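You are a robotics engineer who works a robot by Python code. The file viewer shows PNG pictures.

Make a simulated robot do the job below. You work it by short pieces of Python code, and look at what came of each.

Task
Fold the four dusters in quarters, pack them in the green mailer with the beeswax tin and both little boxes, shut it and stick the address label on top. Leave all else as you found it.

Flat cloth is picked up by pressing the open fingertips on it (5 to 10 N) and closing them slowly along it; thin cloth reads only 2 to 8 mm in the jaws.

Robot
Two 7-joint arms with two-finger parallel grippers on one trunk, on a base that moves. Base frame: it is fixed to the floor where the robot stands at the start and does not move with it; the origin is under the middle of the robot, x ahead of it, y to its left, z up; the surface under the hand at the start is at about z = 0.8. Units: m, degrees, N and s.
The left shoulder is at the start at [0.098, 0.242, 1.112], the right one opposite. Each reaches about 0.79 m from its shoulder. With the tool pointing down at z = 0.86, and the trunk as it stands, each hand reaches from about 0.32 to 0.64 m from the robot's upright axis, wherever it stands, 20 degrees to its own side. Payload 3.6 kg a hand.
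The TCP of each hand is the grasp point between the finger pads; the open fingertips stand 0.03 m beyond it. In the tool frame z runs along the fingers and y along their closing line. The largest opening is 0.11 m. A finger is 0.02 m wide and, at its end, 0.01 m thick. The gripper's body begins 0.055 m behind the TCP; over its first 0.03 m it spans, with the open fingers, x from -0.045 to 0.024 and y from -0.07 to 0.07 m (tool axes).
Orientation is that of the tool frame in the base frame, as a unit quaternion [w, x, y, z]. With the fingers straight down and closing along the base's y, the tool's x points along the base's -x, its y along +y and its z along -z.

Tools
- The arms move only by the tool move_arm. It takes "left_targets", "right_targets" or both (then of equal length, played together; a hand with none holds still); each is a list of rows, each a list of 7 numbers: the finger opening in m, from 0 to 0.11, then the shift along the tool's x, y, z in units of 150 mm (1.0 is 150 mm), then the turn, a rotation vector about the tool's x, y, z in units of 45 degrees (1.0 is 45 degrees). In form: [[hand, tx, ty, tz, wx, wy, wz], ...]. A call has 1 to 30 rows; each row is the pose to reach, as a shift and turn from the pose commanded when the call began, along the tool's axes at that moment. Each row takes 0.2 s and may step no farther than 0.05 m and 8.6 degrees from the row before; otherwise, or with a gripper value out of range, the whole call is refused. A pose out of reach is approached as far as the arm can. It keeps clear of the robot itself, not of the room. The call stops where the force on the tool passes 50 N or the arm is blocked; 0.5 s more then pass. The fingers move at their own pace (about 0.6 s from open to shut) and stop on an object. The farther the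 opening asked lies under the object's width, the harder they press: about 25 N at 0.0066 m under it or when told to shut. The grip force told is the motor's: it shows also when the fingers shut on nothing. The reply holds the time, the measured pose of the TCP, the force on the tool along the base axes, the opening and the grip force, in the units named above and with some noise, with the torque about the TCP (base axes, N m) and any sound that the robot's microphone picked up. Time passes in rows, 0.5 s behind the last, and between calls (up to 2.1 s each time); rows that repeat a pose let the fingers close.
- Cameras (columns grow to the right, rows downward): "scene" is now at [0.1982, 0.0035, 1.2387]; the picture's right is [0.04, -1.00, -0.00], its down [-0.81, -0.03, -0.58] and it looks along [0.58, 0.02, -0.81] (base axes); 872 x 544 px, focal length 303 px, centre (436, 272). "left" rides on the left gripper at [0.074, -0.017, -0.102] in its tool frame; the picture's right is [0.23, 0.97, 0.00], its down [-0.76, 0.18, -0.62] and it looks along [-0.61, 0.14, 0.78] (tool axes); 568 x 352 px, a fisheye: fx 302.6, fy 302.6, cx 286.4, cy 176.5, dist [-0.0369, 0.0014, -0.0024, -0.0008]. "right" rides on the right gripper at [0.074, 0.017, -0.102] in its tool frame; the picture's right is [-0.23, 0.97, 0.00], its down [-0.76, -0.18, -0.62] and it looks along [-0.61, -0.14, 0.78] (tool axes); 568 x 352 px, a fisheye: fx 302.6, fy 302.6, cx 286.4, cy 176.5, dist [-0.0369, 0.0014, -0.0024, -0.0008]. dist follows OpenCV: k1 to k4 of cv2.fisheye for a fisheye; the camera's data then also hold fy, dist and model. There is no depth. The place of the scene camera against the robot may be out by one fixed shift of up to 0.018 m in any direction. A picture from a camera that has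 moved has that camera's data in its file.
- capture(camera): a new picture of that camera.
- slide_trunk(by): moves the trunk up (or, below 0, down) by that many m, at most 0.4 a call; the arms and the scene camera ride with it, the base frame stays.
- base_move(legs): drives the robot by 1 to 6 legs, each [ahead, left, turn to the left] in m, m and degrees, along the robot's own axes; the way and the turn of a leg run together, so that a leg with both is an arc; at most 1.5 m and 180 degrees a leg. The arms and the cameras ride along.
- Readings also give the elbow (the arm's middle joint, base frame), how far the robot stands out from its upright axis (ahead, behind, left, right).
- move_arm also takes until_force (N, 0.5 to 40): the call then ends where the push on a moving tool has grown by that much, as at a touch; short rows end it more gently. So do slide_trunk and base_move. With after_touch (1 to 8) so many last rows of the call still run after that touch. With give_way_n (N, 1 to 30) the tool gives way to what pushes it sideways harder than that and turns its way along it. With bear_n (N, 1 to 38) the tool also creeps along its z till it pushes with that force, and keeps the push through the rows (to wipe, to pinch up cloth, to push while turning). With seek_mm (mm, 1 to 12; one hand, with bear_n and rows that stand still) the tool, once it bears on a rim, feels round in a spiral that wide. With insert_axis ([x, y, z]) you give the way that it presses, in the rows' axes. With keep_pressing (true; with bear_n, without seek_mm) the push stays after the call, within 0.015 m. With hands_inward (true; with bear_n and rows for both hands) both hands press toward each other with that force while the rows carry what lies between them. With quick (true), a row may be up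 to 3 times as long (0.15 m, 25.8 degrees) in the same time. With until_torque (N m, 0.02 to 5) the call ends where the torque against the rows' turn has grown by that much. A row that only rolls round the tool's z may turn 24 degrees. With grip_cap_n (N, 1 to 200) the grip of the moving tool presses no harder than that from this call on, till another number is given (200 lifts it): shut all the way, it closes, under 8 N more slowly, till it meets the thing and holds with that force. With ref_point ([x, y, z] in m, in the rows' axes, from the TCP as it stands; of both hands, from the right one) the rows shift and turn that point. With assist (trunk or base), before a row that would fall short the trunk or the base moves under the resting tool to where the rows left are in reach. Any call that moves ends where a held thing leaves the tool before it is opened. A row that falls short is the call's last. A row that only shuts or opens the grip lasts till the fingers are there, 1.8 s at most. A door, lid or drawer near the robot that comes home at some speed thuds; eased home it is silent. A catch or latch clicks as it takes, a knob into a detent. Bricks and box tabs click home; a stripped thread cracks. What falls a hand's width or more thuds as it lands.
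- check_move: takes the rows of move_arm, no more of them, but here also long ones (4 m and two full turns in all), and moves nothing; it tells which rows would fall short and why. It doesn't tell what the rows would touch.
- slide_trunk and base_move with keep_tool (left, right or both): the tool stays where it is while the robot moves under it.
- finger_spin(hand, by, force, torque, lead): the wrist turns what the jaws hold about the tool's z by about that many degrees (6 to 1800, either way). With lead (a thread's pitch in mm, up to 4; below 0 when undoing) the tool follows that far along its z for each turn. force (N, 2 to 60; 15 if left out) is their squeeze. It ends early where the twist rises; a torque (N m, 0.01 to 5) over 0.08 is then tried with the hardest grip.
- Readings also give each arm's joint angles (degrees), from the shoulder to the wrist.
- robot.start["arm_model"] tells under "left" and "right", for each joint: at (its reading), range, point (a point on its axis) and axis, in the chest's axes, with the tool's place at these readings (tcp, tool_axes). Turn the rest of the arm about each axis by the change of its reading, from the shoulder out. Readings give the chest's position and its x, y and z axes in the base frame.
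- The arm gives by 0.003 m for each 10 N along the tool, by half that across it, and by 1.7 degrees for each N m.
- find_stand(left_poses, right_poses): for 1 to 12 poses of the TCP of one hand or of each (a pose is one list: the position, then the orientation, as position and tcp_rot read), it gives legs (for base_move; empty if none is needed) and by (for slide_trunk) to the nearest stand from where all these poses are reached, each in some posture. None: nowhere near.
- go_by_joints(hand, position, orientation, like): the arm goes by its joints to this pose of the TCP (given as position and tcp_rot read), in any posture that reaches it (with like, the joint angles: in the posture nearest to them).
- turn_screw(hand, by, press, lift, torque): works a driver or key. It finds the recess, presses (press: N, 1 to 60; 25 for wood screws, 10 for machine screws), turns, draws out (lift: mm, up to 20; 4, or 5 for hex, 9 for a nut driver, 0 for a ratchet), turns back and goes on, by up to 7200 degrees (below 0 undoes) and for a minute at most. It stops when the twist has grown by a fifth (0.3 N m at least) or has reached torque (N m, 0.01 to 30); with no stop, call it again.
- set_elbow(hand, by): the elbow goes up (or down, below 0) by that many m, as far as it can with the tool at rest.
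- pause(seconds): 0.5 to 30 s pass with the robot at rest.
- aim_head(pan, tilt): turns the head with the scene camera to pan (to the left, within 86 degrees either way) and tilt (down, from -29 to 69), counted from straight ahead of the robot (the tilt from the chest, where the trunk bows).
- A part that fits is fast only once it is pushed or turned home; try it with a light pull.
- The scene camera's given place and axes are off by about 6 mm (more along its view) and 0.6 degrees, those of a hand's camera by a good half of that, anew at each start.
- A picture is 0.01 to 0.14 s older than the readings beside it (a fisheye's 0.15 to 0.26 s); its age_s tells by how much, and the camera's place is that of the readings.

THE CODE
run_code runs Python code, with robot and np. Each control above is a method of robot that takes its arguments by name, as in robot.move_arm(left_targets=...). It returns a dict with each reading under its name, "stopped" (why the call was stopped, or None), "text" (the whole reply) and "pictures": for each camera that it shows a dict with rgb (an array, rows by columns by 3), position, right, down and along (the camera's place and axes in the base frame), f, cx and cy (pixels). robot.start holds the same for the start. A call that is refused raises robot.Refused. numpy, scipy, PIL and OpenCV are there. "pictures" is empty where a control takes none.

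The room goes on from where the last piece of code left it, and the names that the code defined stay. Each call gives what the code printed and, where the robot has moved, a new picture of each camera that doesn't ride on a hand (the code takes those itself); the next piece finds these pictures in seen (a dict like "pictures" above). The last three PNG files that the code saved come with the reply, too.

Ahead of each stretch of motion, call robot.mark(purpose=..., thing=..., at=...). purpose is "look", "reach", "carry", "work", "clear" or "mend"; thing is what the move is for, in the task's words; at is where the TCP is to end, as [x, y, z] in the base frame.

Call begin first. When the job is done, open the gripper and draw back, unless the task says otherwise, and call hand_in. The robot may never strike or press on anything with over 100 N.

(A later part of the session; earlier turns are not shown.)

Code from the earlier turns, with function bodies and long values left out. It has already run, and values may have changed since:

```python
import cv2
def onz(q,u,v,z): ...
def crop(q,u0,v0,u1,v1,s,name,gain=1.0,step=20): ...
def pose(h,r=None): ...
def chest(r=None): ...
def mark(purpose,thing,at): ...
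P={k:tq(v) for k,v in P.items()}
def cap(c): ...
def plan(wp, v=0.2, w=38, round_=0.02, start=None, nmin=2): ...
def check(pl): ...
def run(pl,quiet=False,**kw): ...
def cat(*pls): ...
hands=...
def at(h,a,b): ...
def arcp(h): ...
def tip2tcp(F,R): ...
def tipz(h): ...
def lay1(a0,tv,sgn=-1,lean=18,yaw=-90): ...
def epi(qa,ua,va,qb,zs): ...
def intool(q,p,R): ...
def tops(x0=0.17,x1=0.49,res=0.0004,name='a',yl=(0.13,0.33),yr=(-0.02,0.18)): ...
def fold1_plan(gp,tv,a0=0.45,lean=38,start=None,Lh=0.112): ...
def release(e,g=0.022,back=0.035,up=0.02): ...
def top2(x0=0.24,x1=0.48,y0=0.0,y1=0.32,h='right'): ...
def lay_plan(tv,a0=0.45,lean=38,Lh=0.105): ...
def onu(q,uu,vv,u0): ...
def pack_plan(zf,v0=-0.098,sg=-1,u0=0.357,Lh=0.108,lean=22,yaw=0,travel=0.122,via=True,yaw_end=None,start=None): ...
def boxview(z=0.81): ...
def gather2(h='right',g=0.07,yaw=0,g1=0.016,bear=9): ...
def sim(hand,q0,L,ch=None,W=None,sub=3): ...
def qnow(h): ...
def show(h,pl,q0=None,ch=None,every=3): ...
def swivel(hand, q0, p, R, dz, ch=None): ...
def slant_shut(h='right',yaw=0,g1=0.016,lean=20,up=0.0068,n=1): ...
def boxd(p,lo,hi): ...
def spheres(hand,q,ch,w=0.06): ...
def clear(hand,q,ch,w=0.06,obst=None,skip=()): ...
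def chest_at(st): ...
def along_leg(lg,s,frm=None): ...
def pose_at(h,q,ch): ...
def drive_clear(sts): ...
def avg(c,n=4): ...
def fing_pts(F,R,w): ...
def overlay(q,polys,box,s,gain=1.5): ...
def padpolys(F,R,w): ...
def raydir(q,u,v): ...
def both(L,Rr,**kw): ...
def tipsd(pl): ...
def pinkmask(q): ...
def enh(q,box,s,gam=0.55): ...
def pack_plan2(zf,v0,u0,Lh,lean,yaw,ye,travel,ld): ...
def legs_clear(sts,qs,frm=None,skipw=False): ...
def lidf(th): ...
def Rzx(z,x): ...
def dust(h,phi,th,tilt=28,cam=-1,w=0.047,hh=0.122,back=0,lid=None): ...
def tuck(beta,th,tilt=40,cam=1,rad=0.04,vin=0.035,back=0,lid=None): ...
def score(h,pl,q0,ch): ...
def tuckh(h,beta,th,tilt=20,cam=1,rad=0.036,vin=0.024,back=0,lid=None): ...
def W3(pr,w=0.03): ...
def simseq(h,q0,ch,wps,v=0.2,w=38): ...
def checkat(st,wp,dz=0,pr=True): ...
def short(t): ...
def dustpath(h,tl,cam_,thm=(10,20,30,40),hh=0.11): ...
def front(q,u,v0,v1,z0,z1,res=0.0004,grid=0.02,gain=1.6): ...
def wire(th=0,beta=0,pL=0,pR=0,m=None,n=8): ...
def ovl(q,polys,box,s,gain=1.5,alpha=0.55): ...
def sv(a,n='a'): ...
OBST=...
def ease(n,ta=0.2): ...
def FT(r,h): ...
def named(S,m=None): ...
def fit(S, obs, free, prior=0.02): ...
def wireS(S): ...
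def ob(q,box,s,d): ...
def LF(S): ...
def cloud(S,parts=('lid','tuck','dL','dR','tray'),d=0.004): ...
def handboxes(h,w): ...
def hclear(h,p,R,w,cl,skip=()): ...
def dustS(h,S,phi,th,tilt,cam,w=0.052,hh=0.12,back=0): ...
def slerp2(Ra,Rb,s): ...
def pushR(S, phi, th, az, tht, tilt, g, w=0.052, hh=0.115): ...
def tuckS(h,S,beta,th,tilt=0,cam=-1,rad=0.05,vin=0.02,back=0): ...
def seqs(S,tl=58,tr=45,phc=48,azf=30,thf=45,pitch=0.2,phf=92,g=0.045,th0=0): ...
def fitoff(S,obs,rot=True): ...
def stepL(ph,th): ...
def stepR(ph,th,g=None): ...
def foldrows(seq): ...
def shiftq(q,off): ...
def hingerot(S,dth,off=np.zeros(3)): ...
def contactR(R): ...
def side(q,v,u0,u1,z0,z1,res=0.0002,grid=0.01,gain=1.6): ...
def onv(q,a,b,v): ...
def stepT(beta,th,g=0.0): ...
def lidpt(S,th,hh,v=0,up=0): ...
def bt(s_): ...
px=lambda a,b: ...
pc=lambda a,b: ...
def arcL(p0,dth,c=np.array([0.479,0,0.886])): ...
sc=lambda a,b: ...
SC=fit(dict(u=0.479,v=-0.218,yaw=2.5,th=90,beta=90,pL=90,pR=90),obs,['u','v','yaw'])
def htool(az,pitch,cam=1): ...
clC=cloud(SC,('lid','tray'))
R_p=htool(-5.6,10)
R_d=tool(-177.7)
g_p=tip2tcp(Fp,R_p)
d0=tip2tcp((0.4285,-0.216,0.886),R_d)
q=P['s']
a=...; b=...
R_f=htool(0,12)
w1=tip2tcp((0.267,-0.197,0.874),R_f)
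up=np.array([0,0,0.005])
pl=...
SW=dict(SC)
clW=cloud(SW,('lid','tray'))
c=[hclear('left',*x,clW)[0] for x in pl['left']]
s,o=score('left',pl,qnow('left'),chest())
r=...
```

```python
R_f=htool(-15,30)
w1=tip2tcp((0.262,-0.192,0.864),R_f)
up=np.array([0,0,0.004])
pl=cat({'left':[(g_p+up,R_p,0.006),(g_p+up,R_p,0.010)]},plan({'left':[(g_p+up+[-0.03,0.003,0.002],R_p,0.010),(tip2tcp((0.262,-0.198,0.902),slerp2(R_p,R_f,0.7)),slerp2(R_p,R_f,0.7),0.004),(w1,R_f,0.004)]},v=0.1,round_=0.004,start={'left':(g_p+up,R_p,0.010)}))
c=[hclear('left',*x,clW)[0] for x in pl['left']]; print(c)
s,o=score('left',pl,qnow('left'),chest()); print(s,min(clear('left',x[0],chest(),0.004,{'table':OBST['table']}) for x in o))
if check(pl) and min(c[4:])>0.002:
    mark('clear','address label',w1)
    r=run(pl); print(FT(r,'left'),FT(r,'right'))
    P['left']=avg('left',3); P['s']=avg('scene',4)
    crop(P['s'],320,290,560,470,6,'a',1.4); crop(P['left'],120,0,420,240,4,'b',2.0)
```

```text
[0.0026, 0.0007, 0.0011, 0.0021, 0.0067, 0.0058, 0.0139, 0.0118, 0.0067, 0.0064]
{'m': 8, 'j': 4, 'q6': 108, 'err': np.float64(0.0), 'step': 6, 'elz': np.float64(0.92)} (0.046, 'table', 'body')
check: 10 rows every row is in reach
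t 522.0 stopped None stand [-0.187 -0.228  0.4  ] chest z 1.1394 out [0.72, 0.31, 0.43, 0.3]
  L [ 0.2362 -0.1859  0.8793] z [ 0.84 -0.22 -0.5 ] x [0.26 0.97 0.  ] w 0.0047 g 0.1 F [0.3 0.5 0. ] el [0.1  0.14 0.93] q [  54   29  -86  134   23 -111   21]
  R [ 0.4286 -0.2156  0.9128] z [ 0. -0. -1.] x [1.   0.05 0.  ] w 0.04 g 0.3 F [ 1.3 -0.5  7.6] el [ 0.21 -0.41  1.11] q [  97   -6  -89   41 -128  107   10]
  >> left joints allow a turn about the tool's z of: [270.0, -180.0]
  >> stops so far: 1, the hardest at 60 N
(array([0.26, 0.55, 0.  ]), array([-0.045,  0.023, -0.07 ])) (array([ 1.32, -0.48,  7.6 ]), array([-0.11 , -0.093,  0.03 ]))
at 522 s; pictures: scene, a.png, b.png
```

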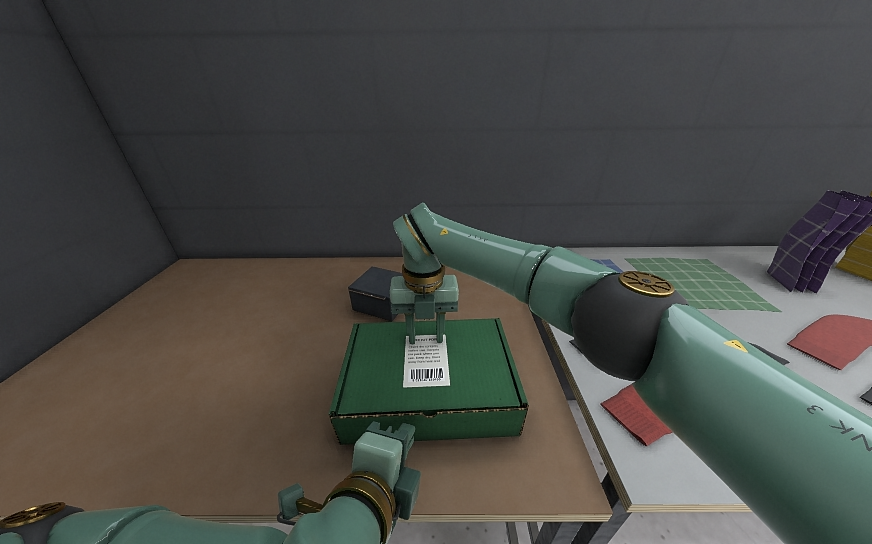

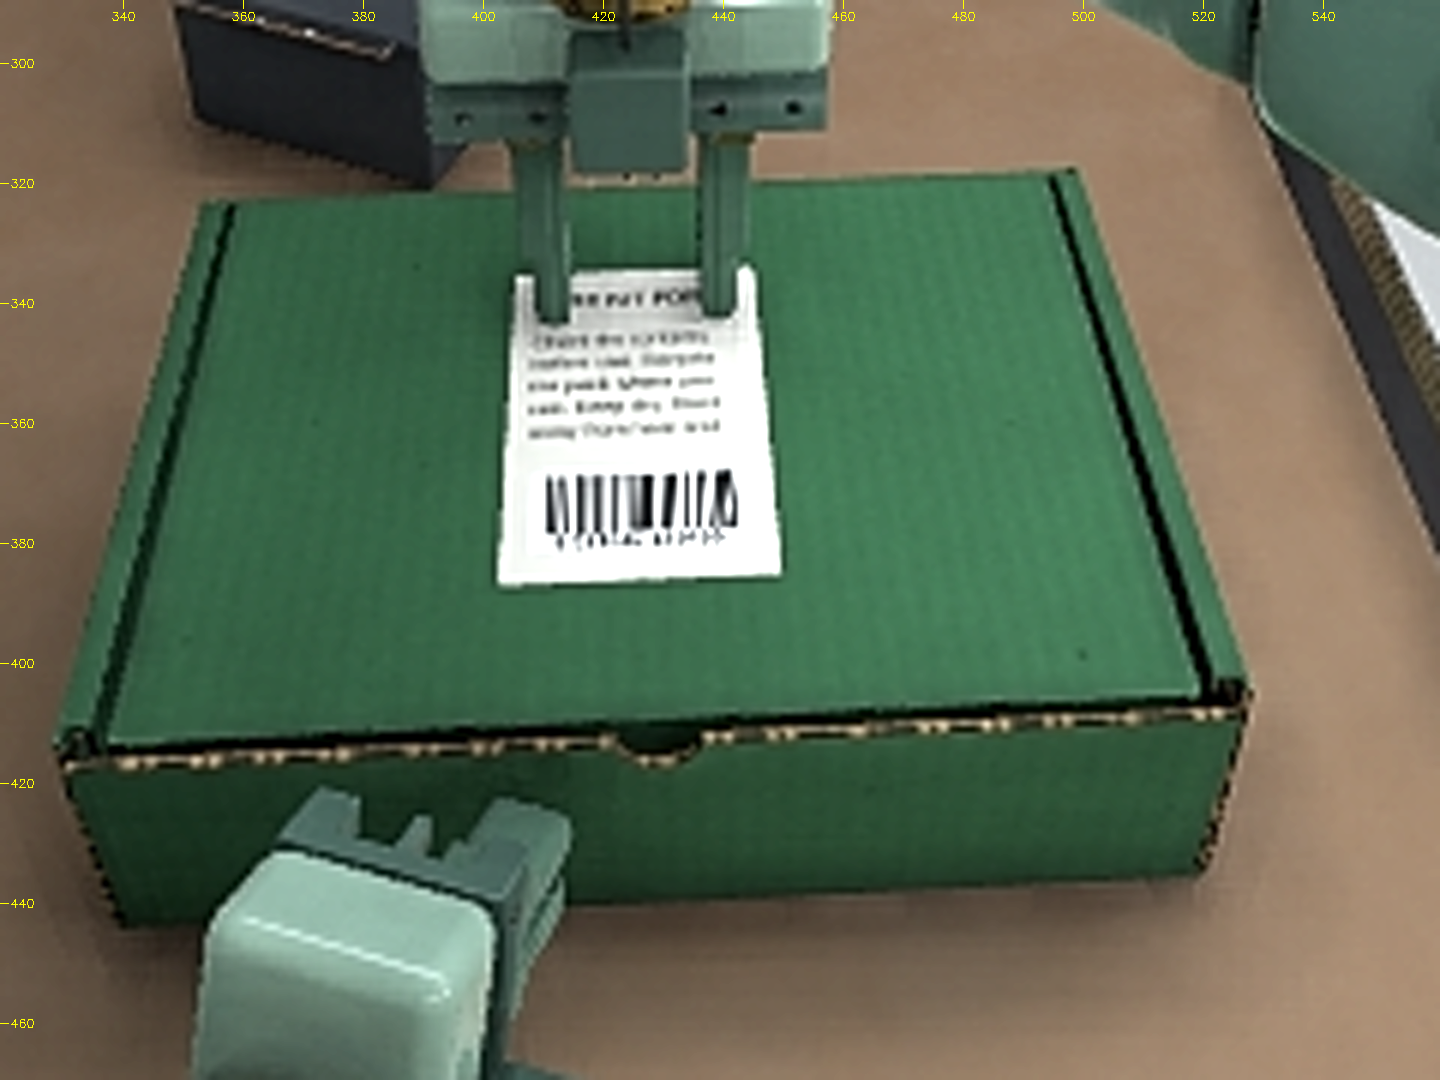

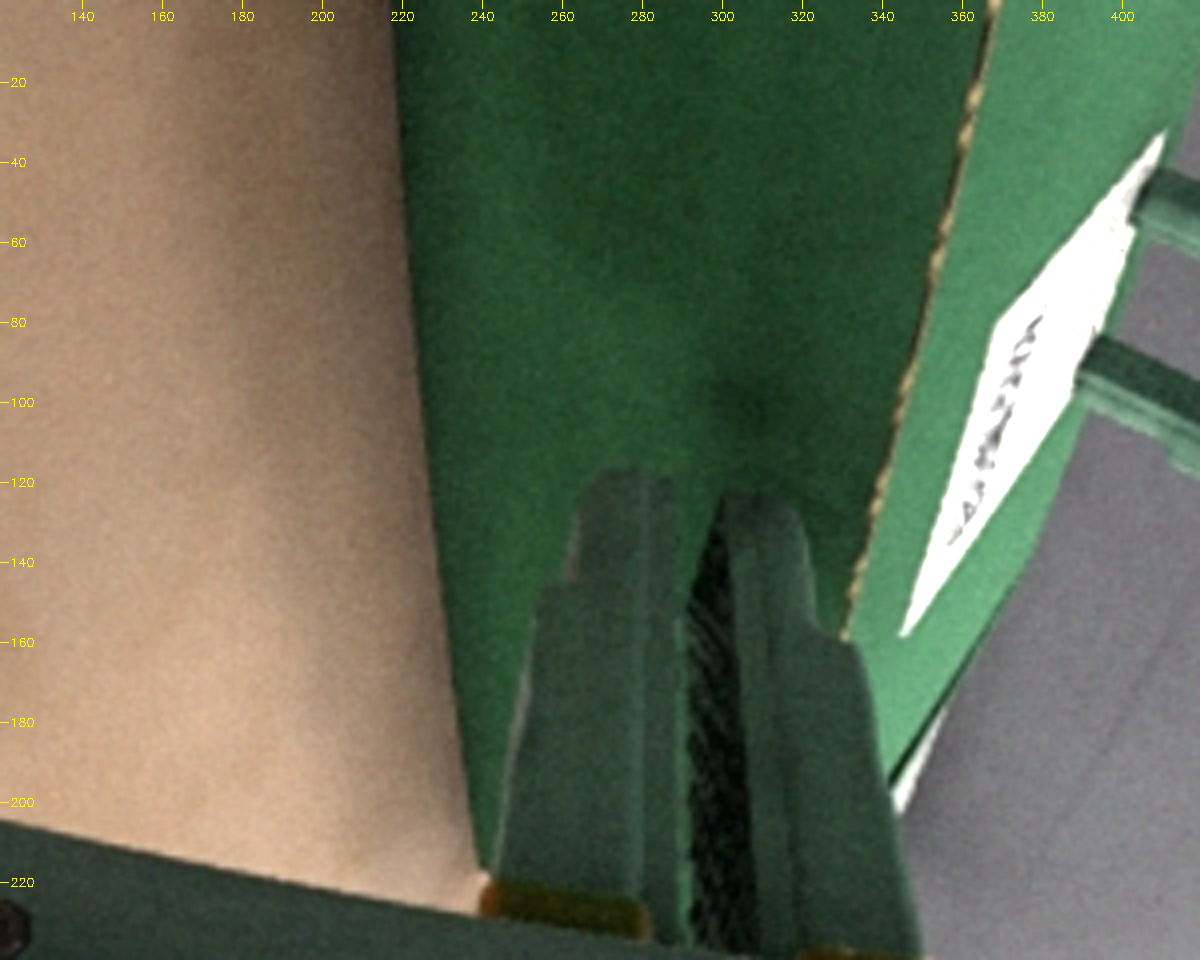

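```python
for h in ('left','right'):
    print(h, pose(h))
```

```text
left (array([ 0.2362, -0.1859,  0.8793]), array([[ 0.2608,  0.4836,  0.8355],
       [ 0.9654, -0.1343, -0.2235],
       [ 0.0042,  0.8649, -0.5019]]))
right (array([ 0.4286, -0.2156,  0.9128]), array([[ 0.9988,  0.0481,  0.0035],
       [ 0.0481, -0.9988, -0.0044],
       [ 0.0033,  0.0046, -1.    ]]))
at 522 s; pictures: none, as the robot has not moved
```

```python
hands()
P['scene']=cap('scene')
crop(P['scene'],250,120,650,460,3,'sc',1.1)
sv(P['scene']['rgb'],'scfull')
```

```text
at 522 s; pictures: hands.png, sc.png, scfull.png
```

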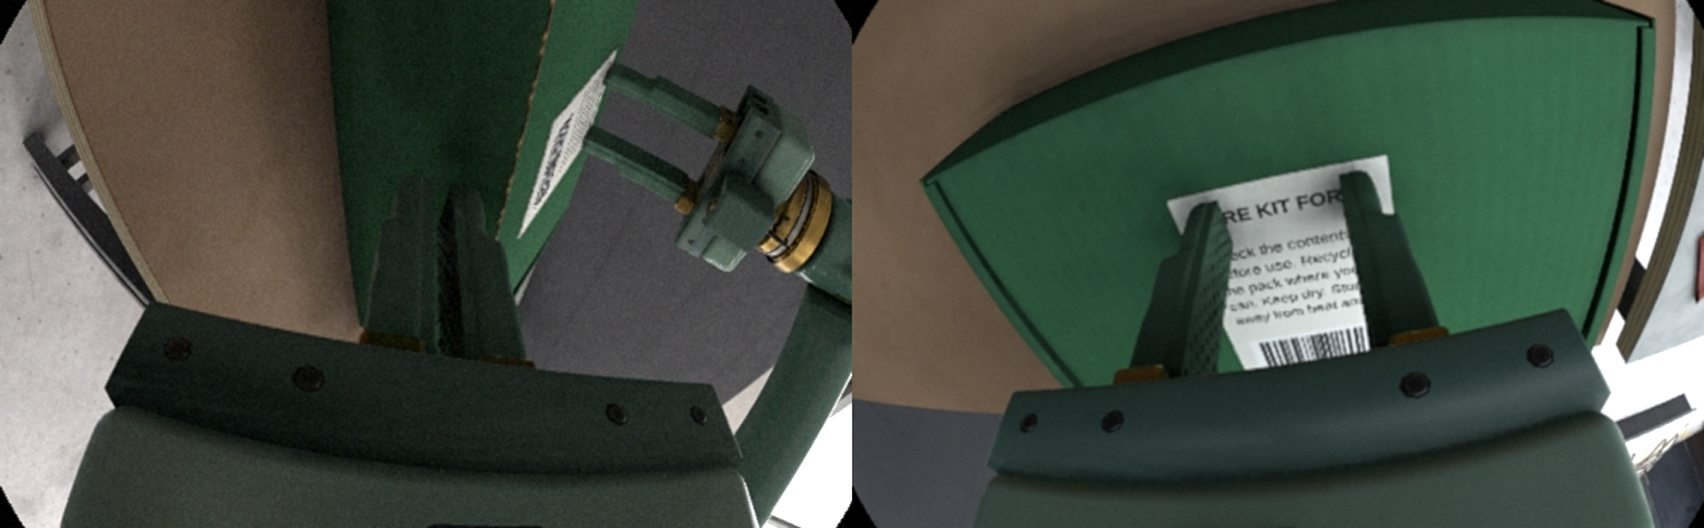

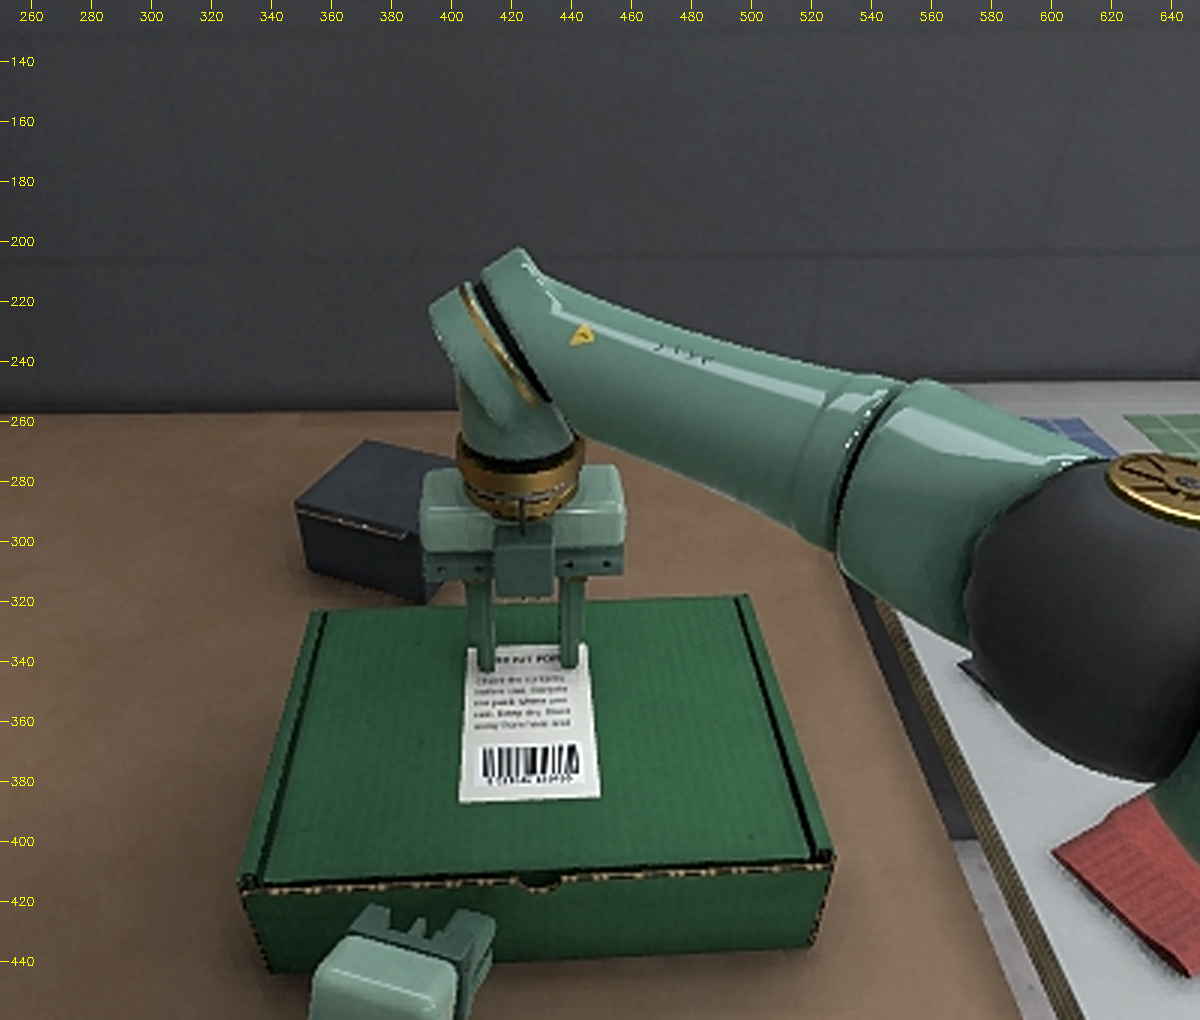

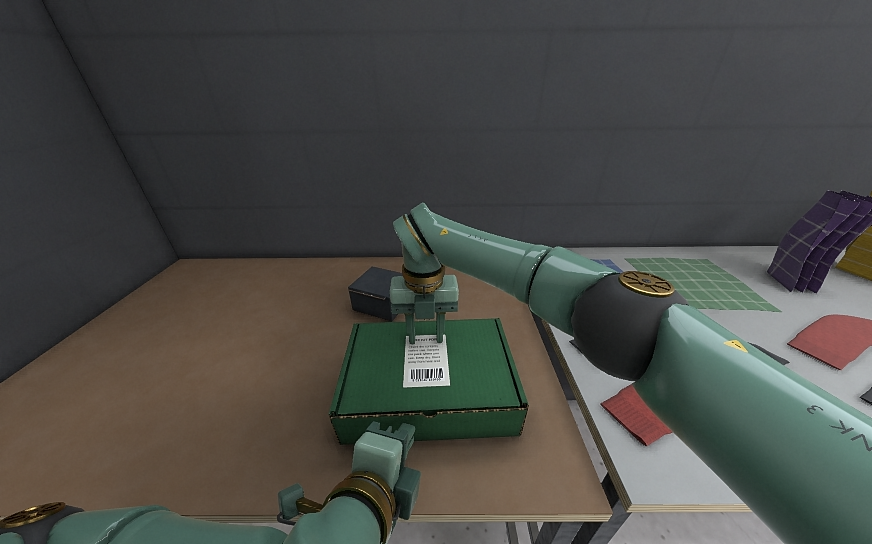

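```python
q=avg('scene',8) if True else P['scene']
crop(q,320,395,420,455,10,'c1',1.6,10)
crop(q,450,385,550,450,10,'c2',1.6,10)
```

```text
(c, n=4)
at 522 s; pictures: c1.png, c2.png
```

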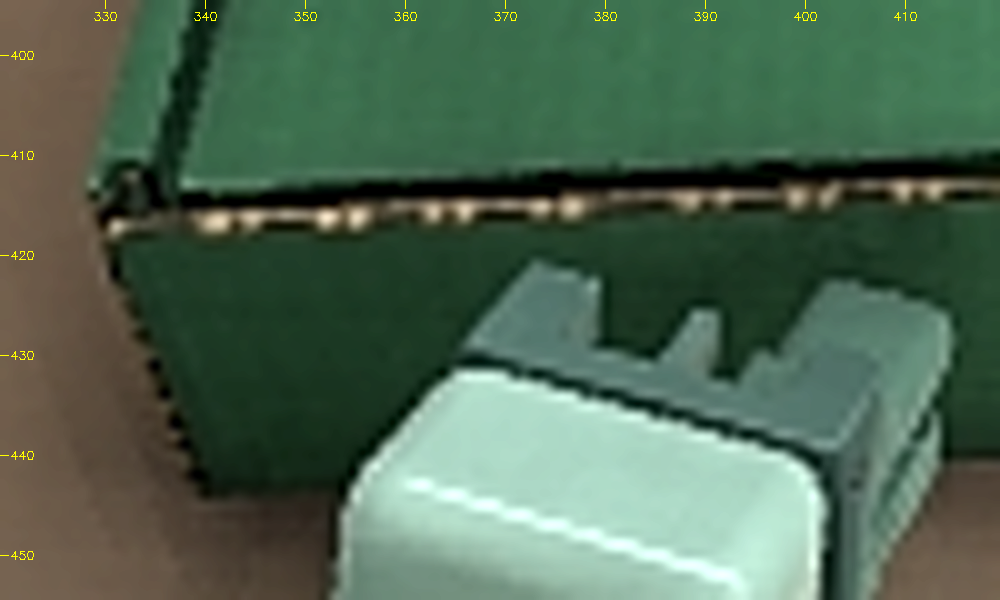

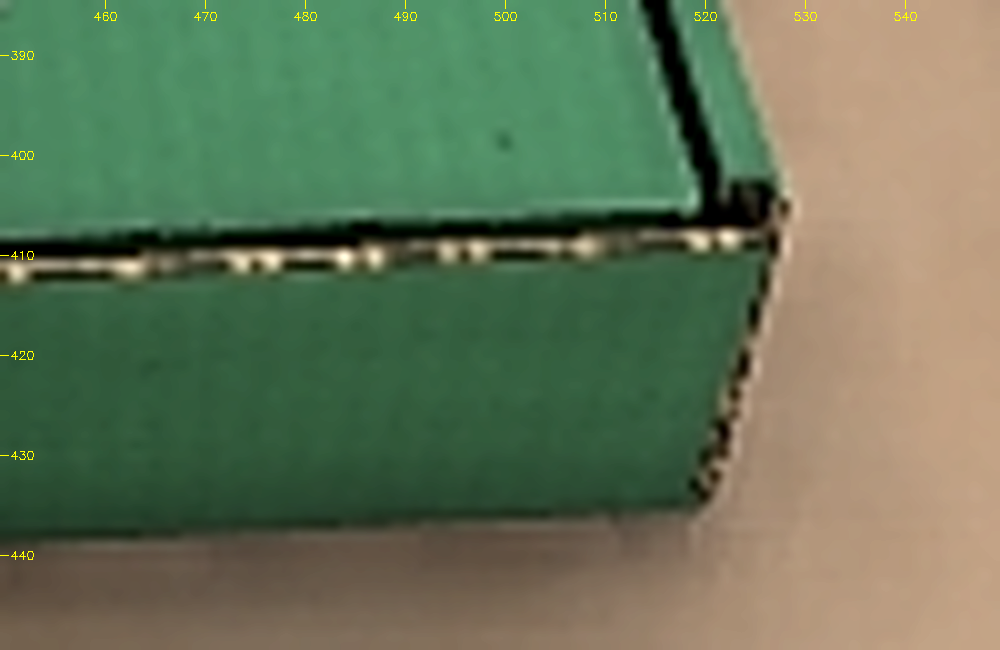

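```python
p0,R_=pose('left')
d=np.array([np.cos(np.radians(2.3)),np.sin(np.radians(2.3)),0])
L=[(p0+d*s,R_,0.004) for s in np.arange(0.003,0.0211,0.003)]
mark('mend','front wall of the green mailer',L[-1][0])
r=run({'left':L},until_force=6)
print(FT(r,'left'),FT(r,'right'))
q2=avg('scene',8)
crop(q2,320,395,420,455,10,'c1',1.6,10)
crop(q2,450,385,550,450,10,'c2',1.6,10)
hands()
```

```text
t 523.8 stopped stopped in row 7 (left hand): the force on the tool changed by as much as was asked; the commanded pose now lies on the row's line, as far along as the tool got stand [-0.187 -0.228  0.4  ] chest z 1.1395 out [0.72, 0.31, 0.43, 0.3]
  L [ 0.2493 -0.1846  0.8796] z [ 0.84 -0.22 -0.5 ] x [0.26 0.97 0.  ] w 0.0044 g 0.1 F [-0.3  0.3 -0.3] el [0.1  0.14 0.93] q [  56   29  -85  133   24 -108   19]
  R [ 0.4289 -0.2156  0.9127] z [ 0.01 -0.   -1.  ] x [1.   0.04 0.01] w 0.04 g 0.1 F [1.2 0.1 9.3] el [ 0.21 -0.41  1.12] q [  97   -6  -89   41 -128  106   11]
  >> left joints allow a turn about the tool's z of: [260.0, -180.0]
  >> stops so far: 1, the hardest at 60 N
  >> stopped in row 7 (left hand): the force on the tool changed by as much as was asked; the commanded pose now lies on the row's line, as far along as the tool got
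(array([-0.33,  0.3 , -0.3 ]), array([0.012, 0.007, 0.02 ])) (array([1.17, 0.08, 9.3 ]), array([-0.173, -0.169,  0.06 ]))
at 524 s; pictures: scene, c1.png, c2.png, hands.png
```

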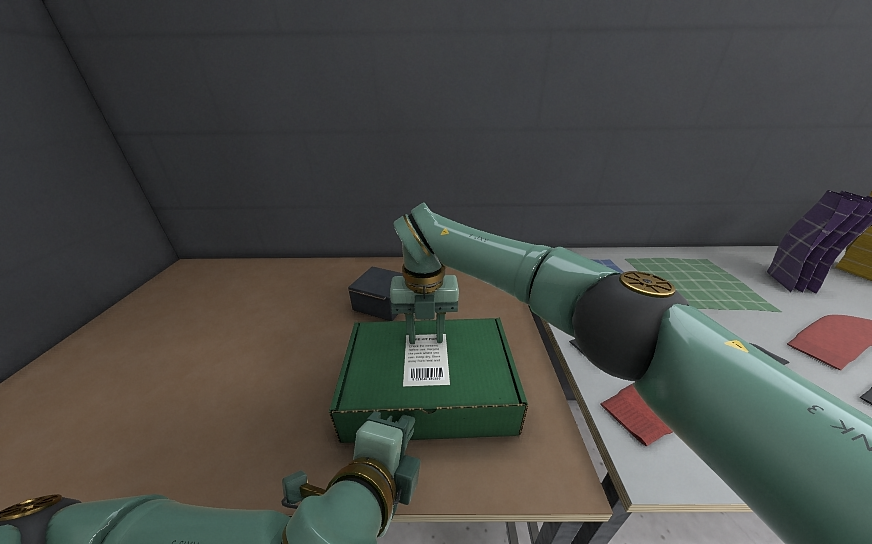

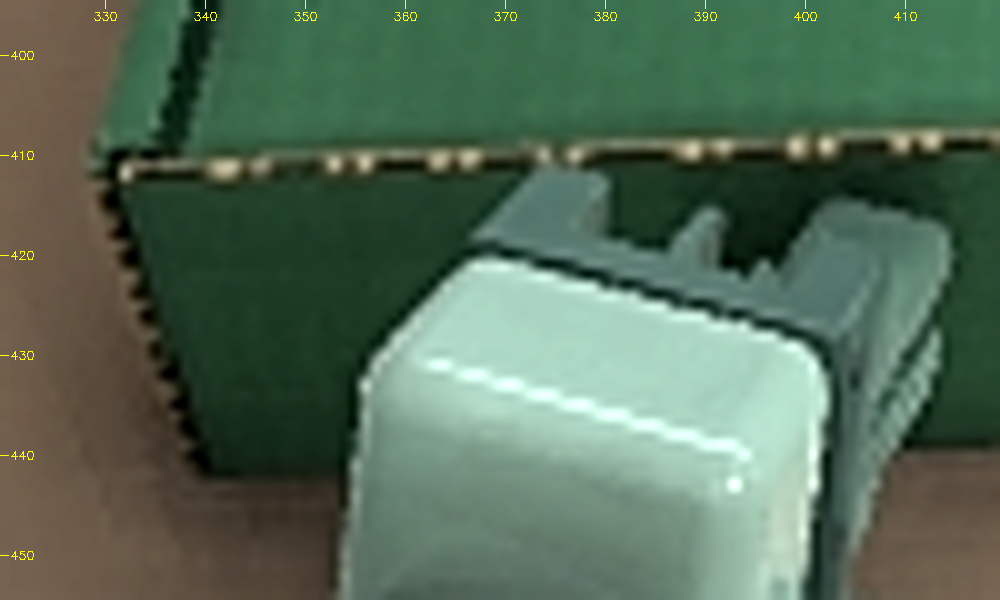

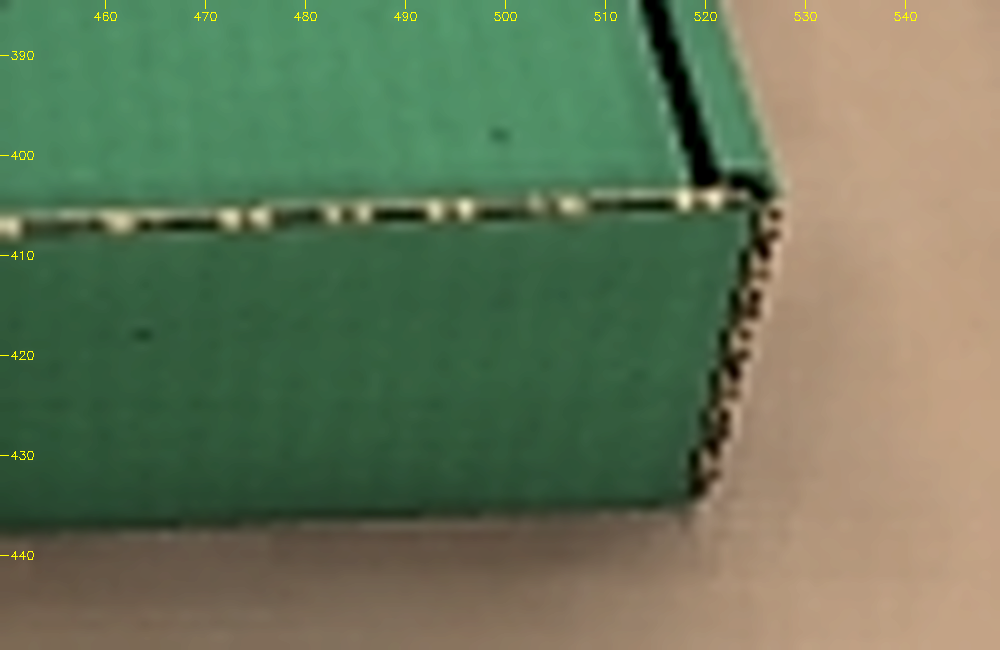

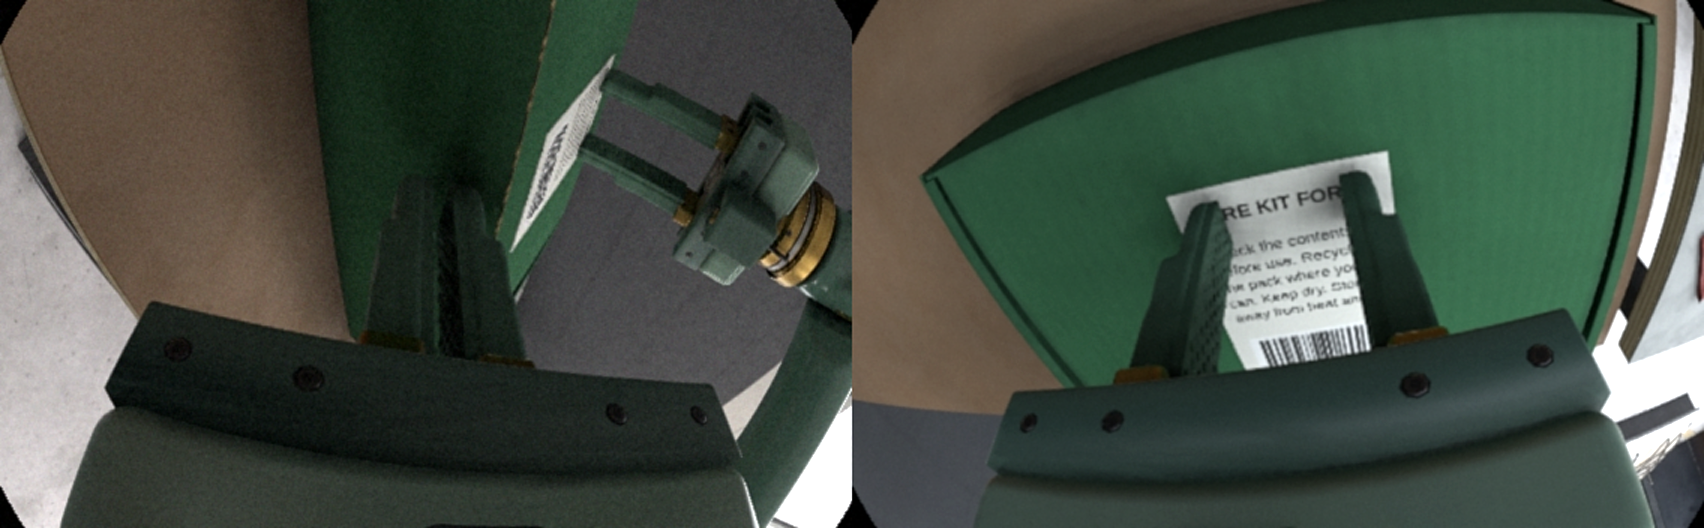

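```python
qa=avg('right',3); sa=avg('scene',6)
p0,R_=pose('right')
L=[(p0-d*s,R_,0.04) for s in (0.003,0.008,0.013,0.018,0.022)]
mark('work','address label',L[-1][0])
r=run({'right':L},bear_n=6,keep_pressing=True)
print(FT(r,'left'),FT(r,'right'))
sb=avg('scene',6)
im=np.concatenate([cv2.resize(s_['rgb'][305:450,320:535],None,fx=4,fy=4,interpolation=cv2.INTER_CUBIC) for s_ in (sa,sb)],1)
sv(np.clip(im*1.2,0,255).astype(np.uint8),'cmp')
hands()
```

```text
t 525.3 stopped None stand [-0.187 -0.228  0.4  ] chest z 1.1394 out [0.69, 0.31, 0.43, 0.3]
  L [ 0.249  -0.1844  0.8796] z [ 0.84 -0.22 -0.5 ] x [0.26 0.97 0.  ] w 0.0044 g 0.1 F [-2.1  0.7  0.1] el [0.1  0.14 0.93] q [  56   29  -85  133   24 -108   20]
  R [ 0.4075 -0.2165  0.9121] z [ 0.01 -0.   -1.  ] x [1.   0.05 0.01] w 0.04 g 0.2 F [ 5.2 -0.   5.6] el [ 0.21 -0.43  1.11] q [  97   -1  -89   53 -129  107   18]
  >> right joints allow a turn about the tool's z of: [160.0, -190.0]
  >> stops so far: 1, the hardest at 60 N
(array([-2.09,  0.7 ,  0.1 ]), array([-0.003, -0.01 ,  0.02 ])) (array([ 5.19, -0.03,  5.6 ]), array([-0.164, -0.172,  0.14 ]))
at 525 s; pictures: scene, cmp.png, hands.png
```

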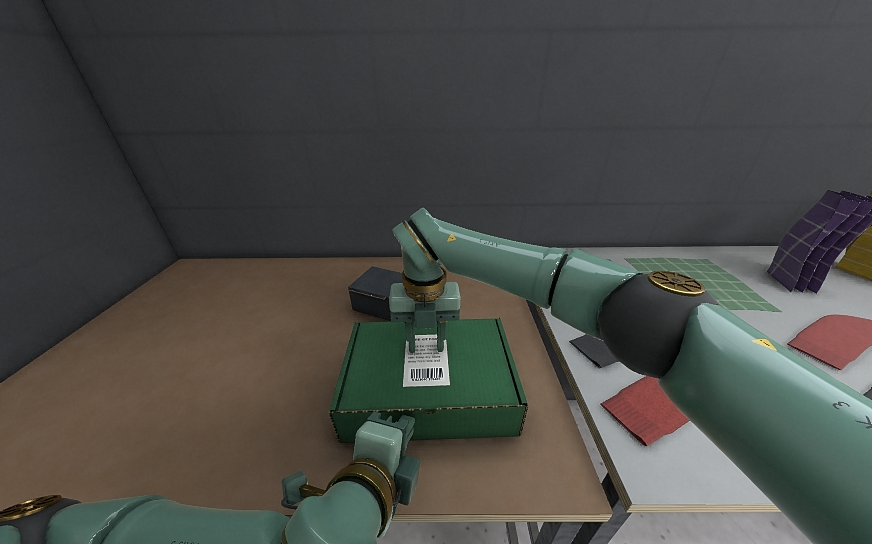

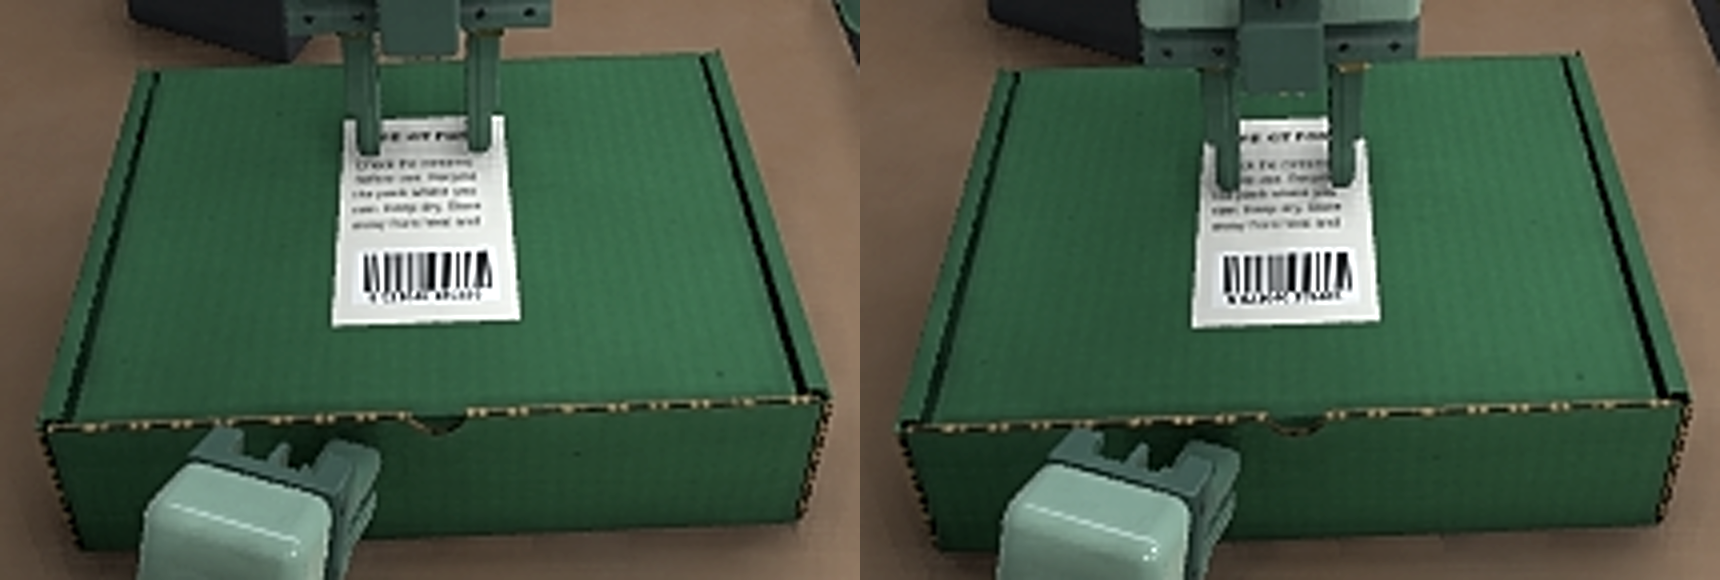

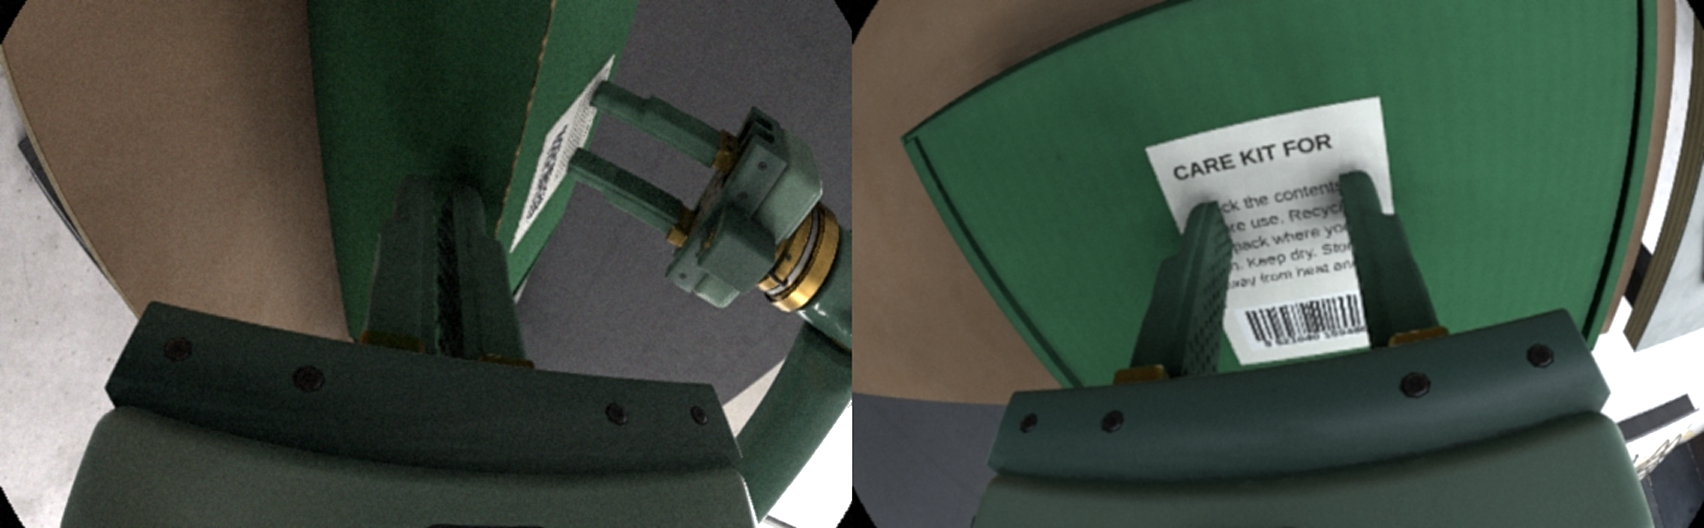

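```python
p0,R_=pose('right')
L=[(p0-d*s,R_,0.04) for s in np.linspace(0.005,0.075,14)]
print(check({'right':L}))
mark('work','address label',L[-1][0])
r=run({'right':L},bear_n=7,keep_pressing=True)
print(FT(r,'left'),FT(r,'right'))
sb=avg('scene',6)
im=np.concatenate([cv2.resize(s_['rgb'][305:450,320:535],None,fx=4,fy=4,interpolation=cv2.INTER_CUBIC) for s_ in (sa,sb)],1)
sv(np.clip(im*1.2,0,255).astype(np.uint8),'cmp')
hands()
```

```text
check: 14 rows every row is in reach
True
t 528.6 stopped None stand [-0.187 -0.228  0.4  ] chest z 1.1394 out [0.62, 0.31, 0.43, 0.32]
  L [ 0.249  -0.1844  0.8795] z [ 0.83 -0.22 -0.5 ] x [0.26 0.97 0.  ] w 0.0044 g 0.1 F [-1.9  0.2 -0.4] el [0.1  0.14 0.93] q [  56   29  -85  133   24 -108   20]
  R [ 0.3323 -0.2196  0.9099] z [ 0.01 -0.   -1.  ] x [1.   0.05 0.01] w 0.0398 g 0.1 F [3.5 0.2 6.7] el [ 0.22 -0.49  1.11] q [  95    9  -88   81 -131  109   34]
  >> right joints allow a turn about the tool's z of: [150.0, -210.0]
  >> stops so far: 1, the hardest at 60 N
(array([-1.91,  0.24, -0.4 ]), array([0.015, 0.016, 0.02 ])) (array([3.5 , 0.24, 6.7 ]), array([-0.1  , -0.169,  0.11 ]))
at 529 s; pictures: scene, cmp.png, hands.png
```

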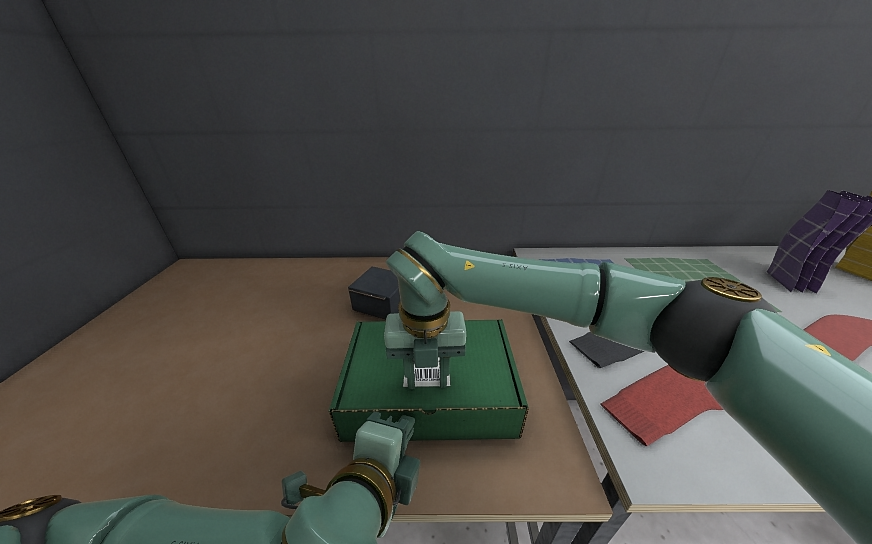

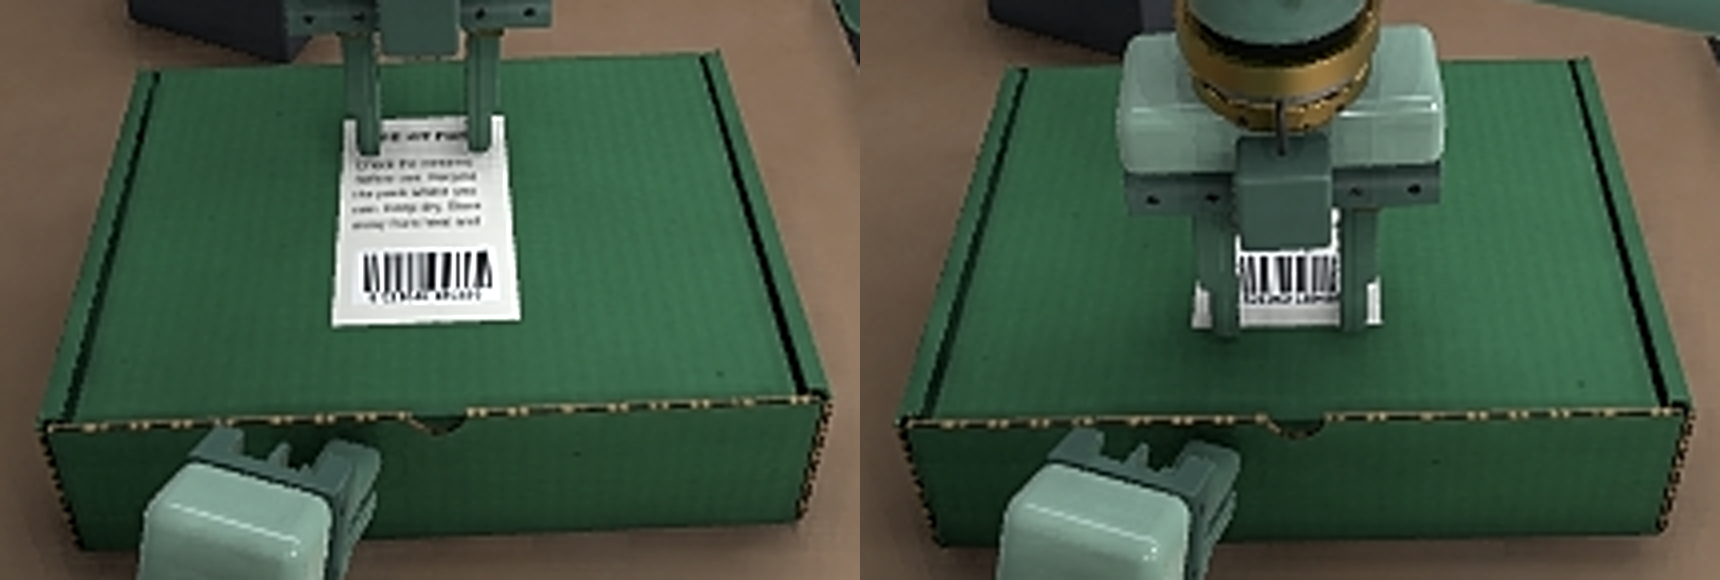

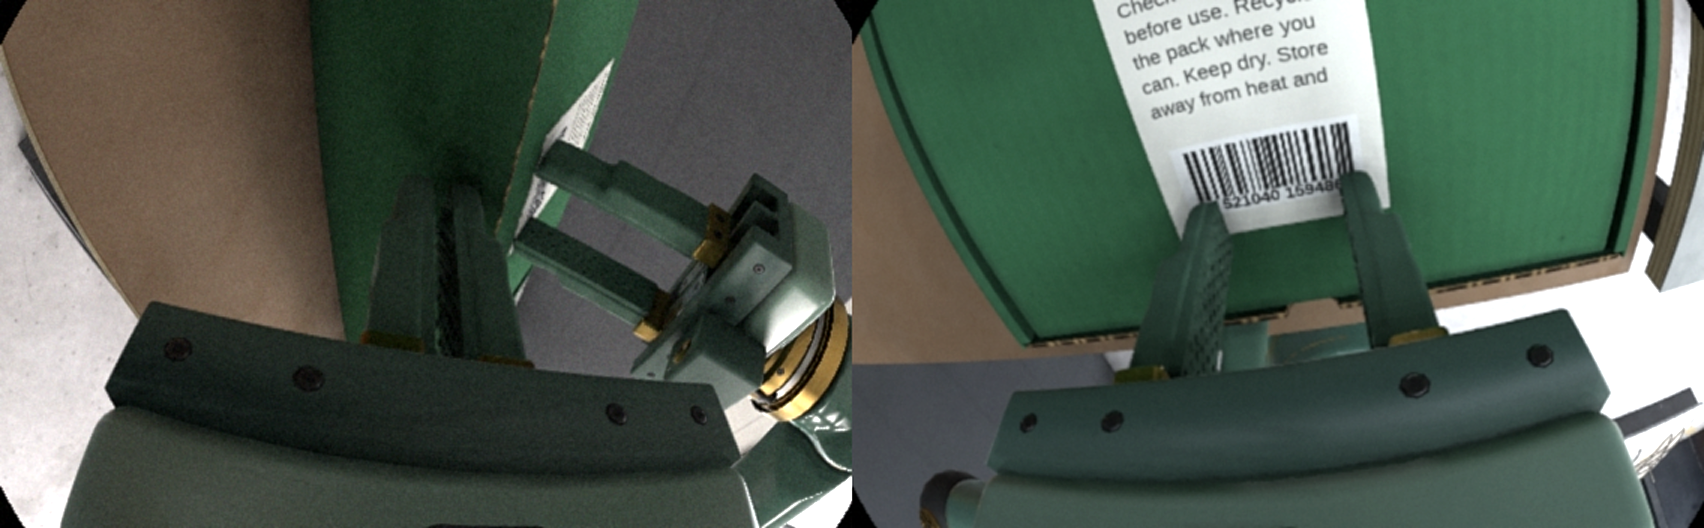

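```python
pl_,Rl=pose('left'); pr_,Rr=pose('right')
wp={'left':[(pl_+[-0.011,0,0.004],Rl,0.004),(np.array([0.24,-0.13,0.935]),htool(-15,36),0.004),(np.array([0.30,0.04,1.0]),htool(-8,48),0.07)],
    'right':[(pr_+[0,0,0.025],Rr,0.04),(pr_+[0.01,-0.04,0.07],Rr,0.07),(np.array([0.36,-0.43,1.03]),Rr,0.07)]}
plx=plan(wp,v=0.16,round_=0.008)
print(check(plx))
for (p,R,w_),(p2,R2,w2) in zip(plx['left'],plx['right']):
    print(np.round(p,3),w_,np.round(hclear('left',p,R,w_,clC),3) if np.isscalar(hclear('left',p,R,w_,clC)) else hclear('left',p,R,w_,clC),'|',np.round(p2,3),w2)
```

```text
check: 11 rows left hand would fall short: row 4, 5, 6, 7, 8, 9, 10 (row 4: joint 4 at its end (1 is at the shoulder); short by 0.011 m and 1.0 degrees; another posture of the arm reaches the last pose; with assist the robot looks for a place from which the rows are in reach)
False
[ 0.245 -0.184  0.881] 0.004 (0.0051, 'tray', 'f+') | [ 0.332 -0.22   0.92 ] 0.04
[ 0.238 -0.175  0.893] 0.004 (0.0105, 'tray', 'f+') | [ 0.334 -0.227  0.943] 0.07
[ 0.239 -0.152  0.914] 0.004 (0.019, 'tray', 'f-') | [ 0.338 -0.243  0.961] 0.07
[ 0.241 -0.13   0.934] 0.004 (0.0288, 'tray', 'f-') | [ 0.342 -0.261  0.979] 0.07
[ 0.25  -0.103  0.945] 0.07 (0.0284, 'tray', 'f-') | [ 0.345 -0.287  0.988] 0.07
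[ 0.259 -0.076  0.956] 0.07 (0.0288, 'tray', 'f-') | [ 0.348 -0.314  0.996] 0.07
[ 0.269 -0.048  0.966] 0.07 (0.0372, 'tray', 'f-') | [ 0.351 -0.341  1.004] 0.07
[ 0.278 -0.021  0.977] 0.07 (0.0595, 'tray', 'f-') | [ 0.354 -0.369  1.012] 0.07
[0.288 0.006 0.987] 0.07 (0.0869, 'tray', 'f-') | [ 0.356 -0.396  1.02 ] 0.07
[0.297 0.031 0.997] 0.07 (0.1131, 'tray', 'f-') | [ 0.359 -0.421  1.027] 0.07
[0.3  0.04 1.  ] 0.07 (0.1227, 'tray', 'f-') | [ 0.36 -0.43  1.03] 0.07
at 529 s; pictures: scene
```

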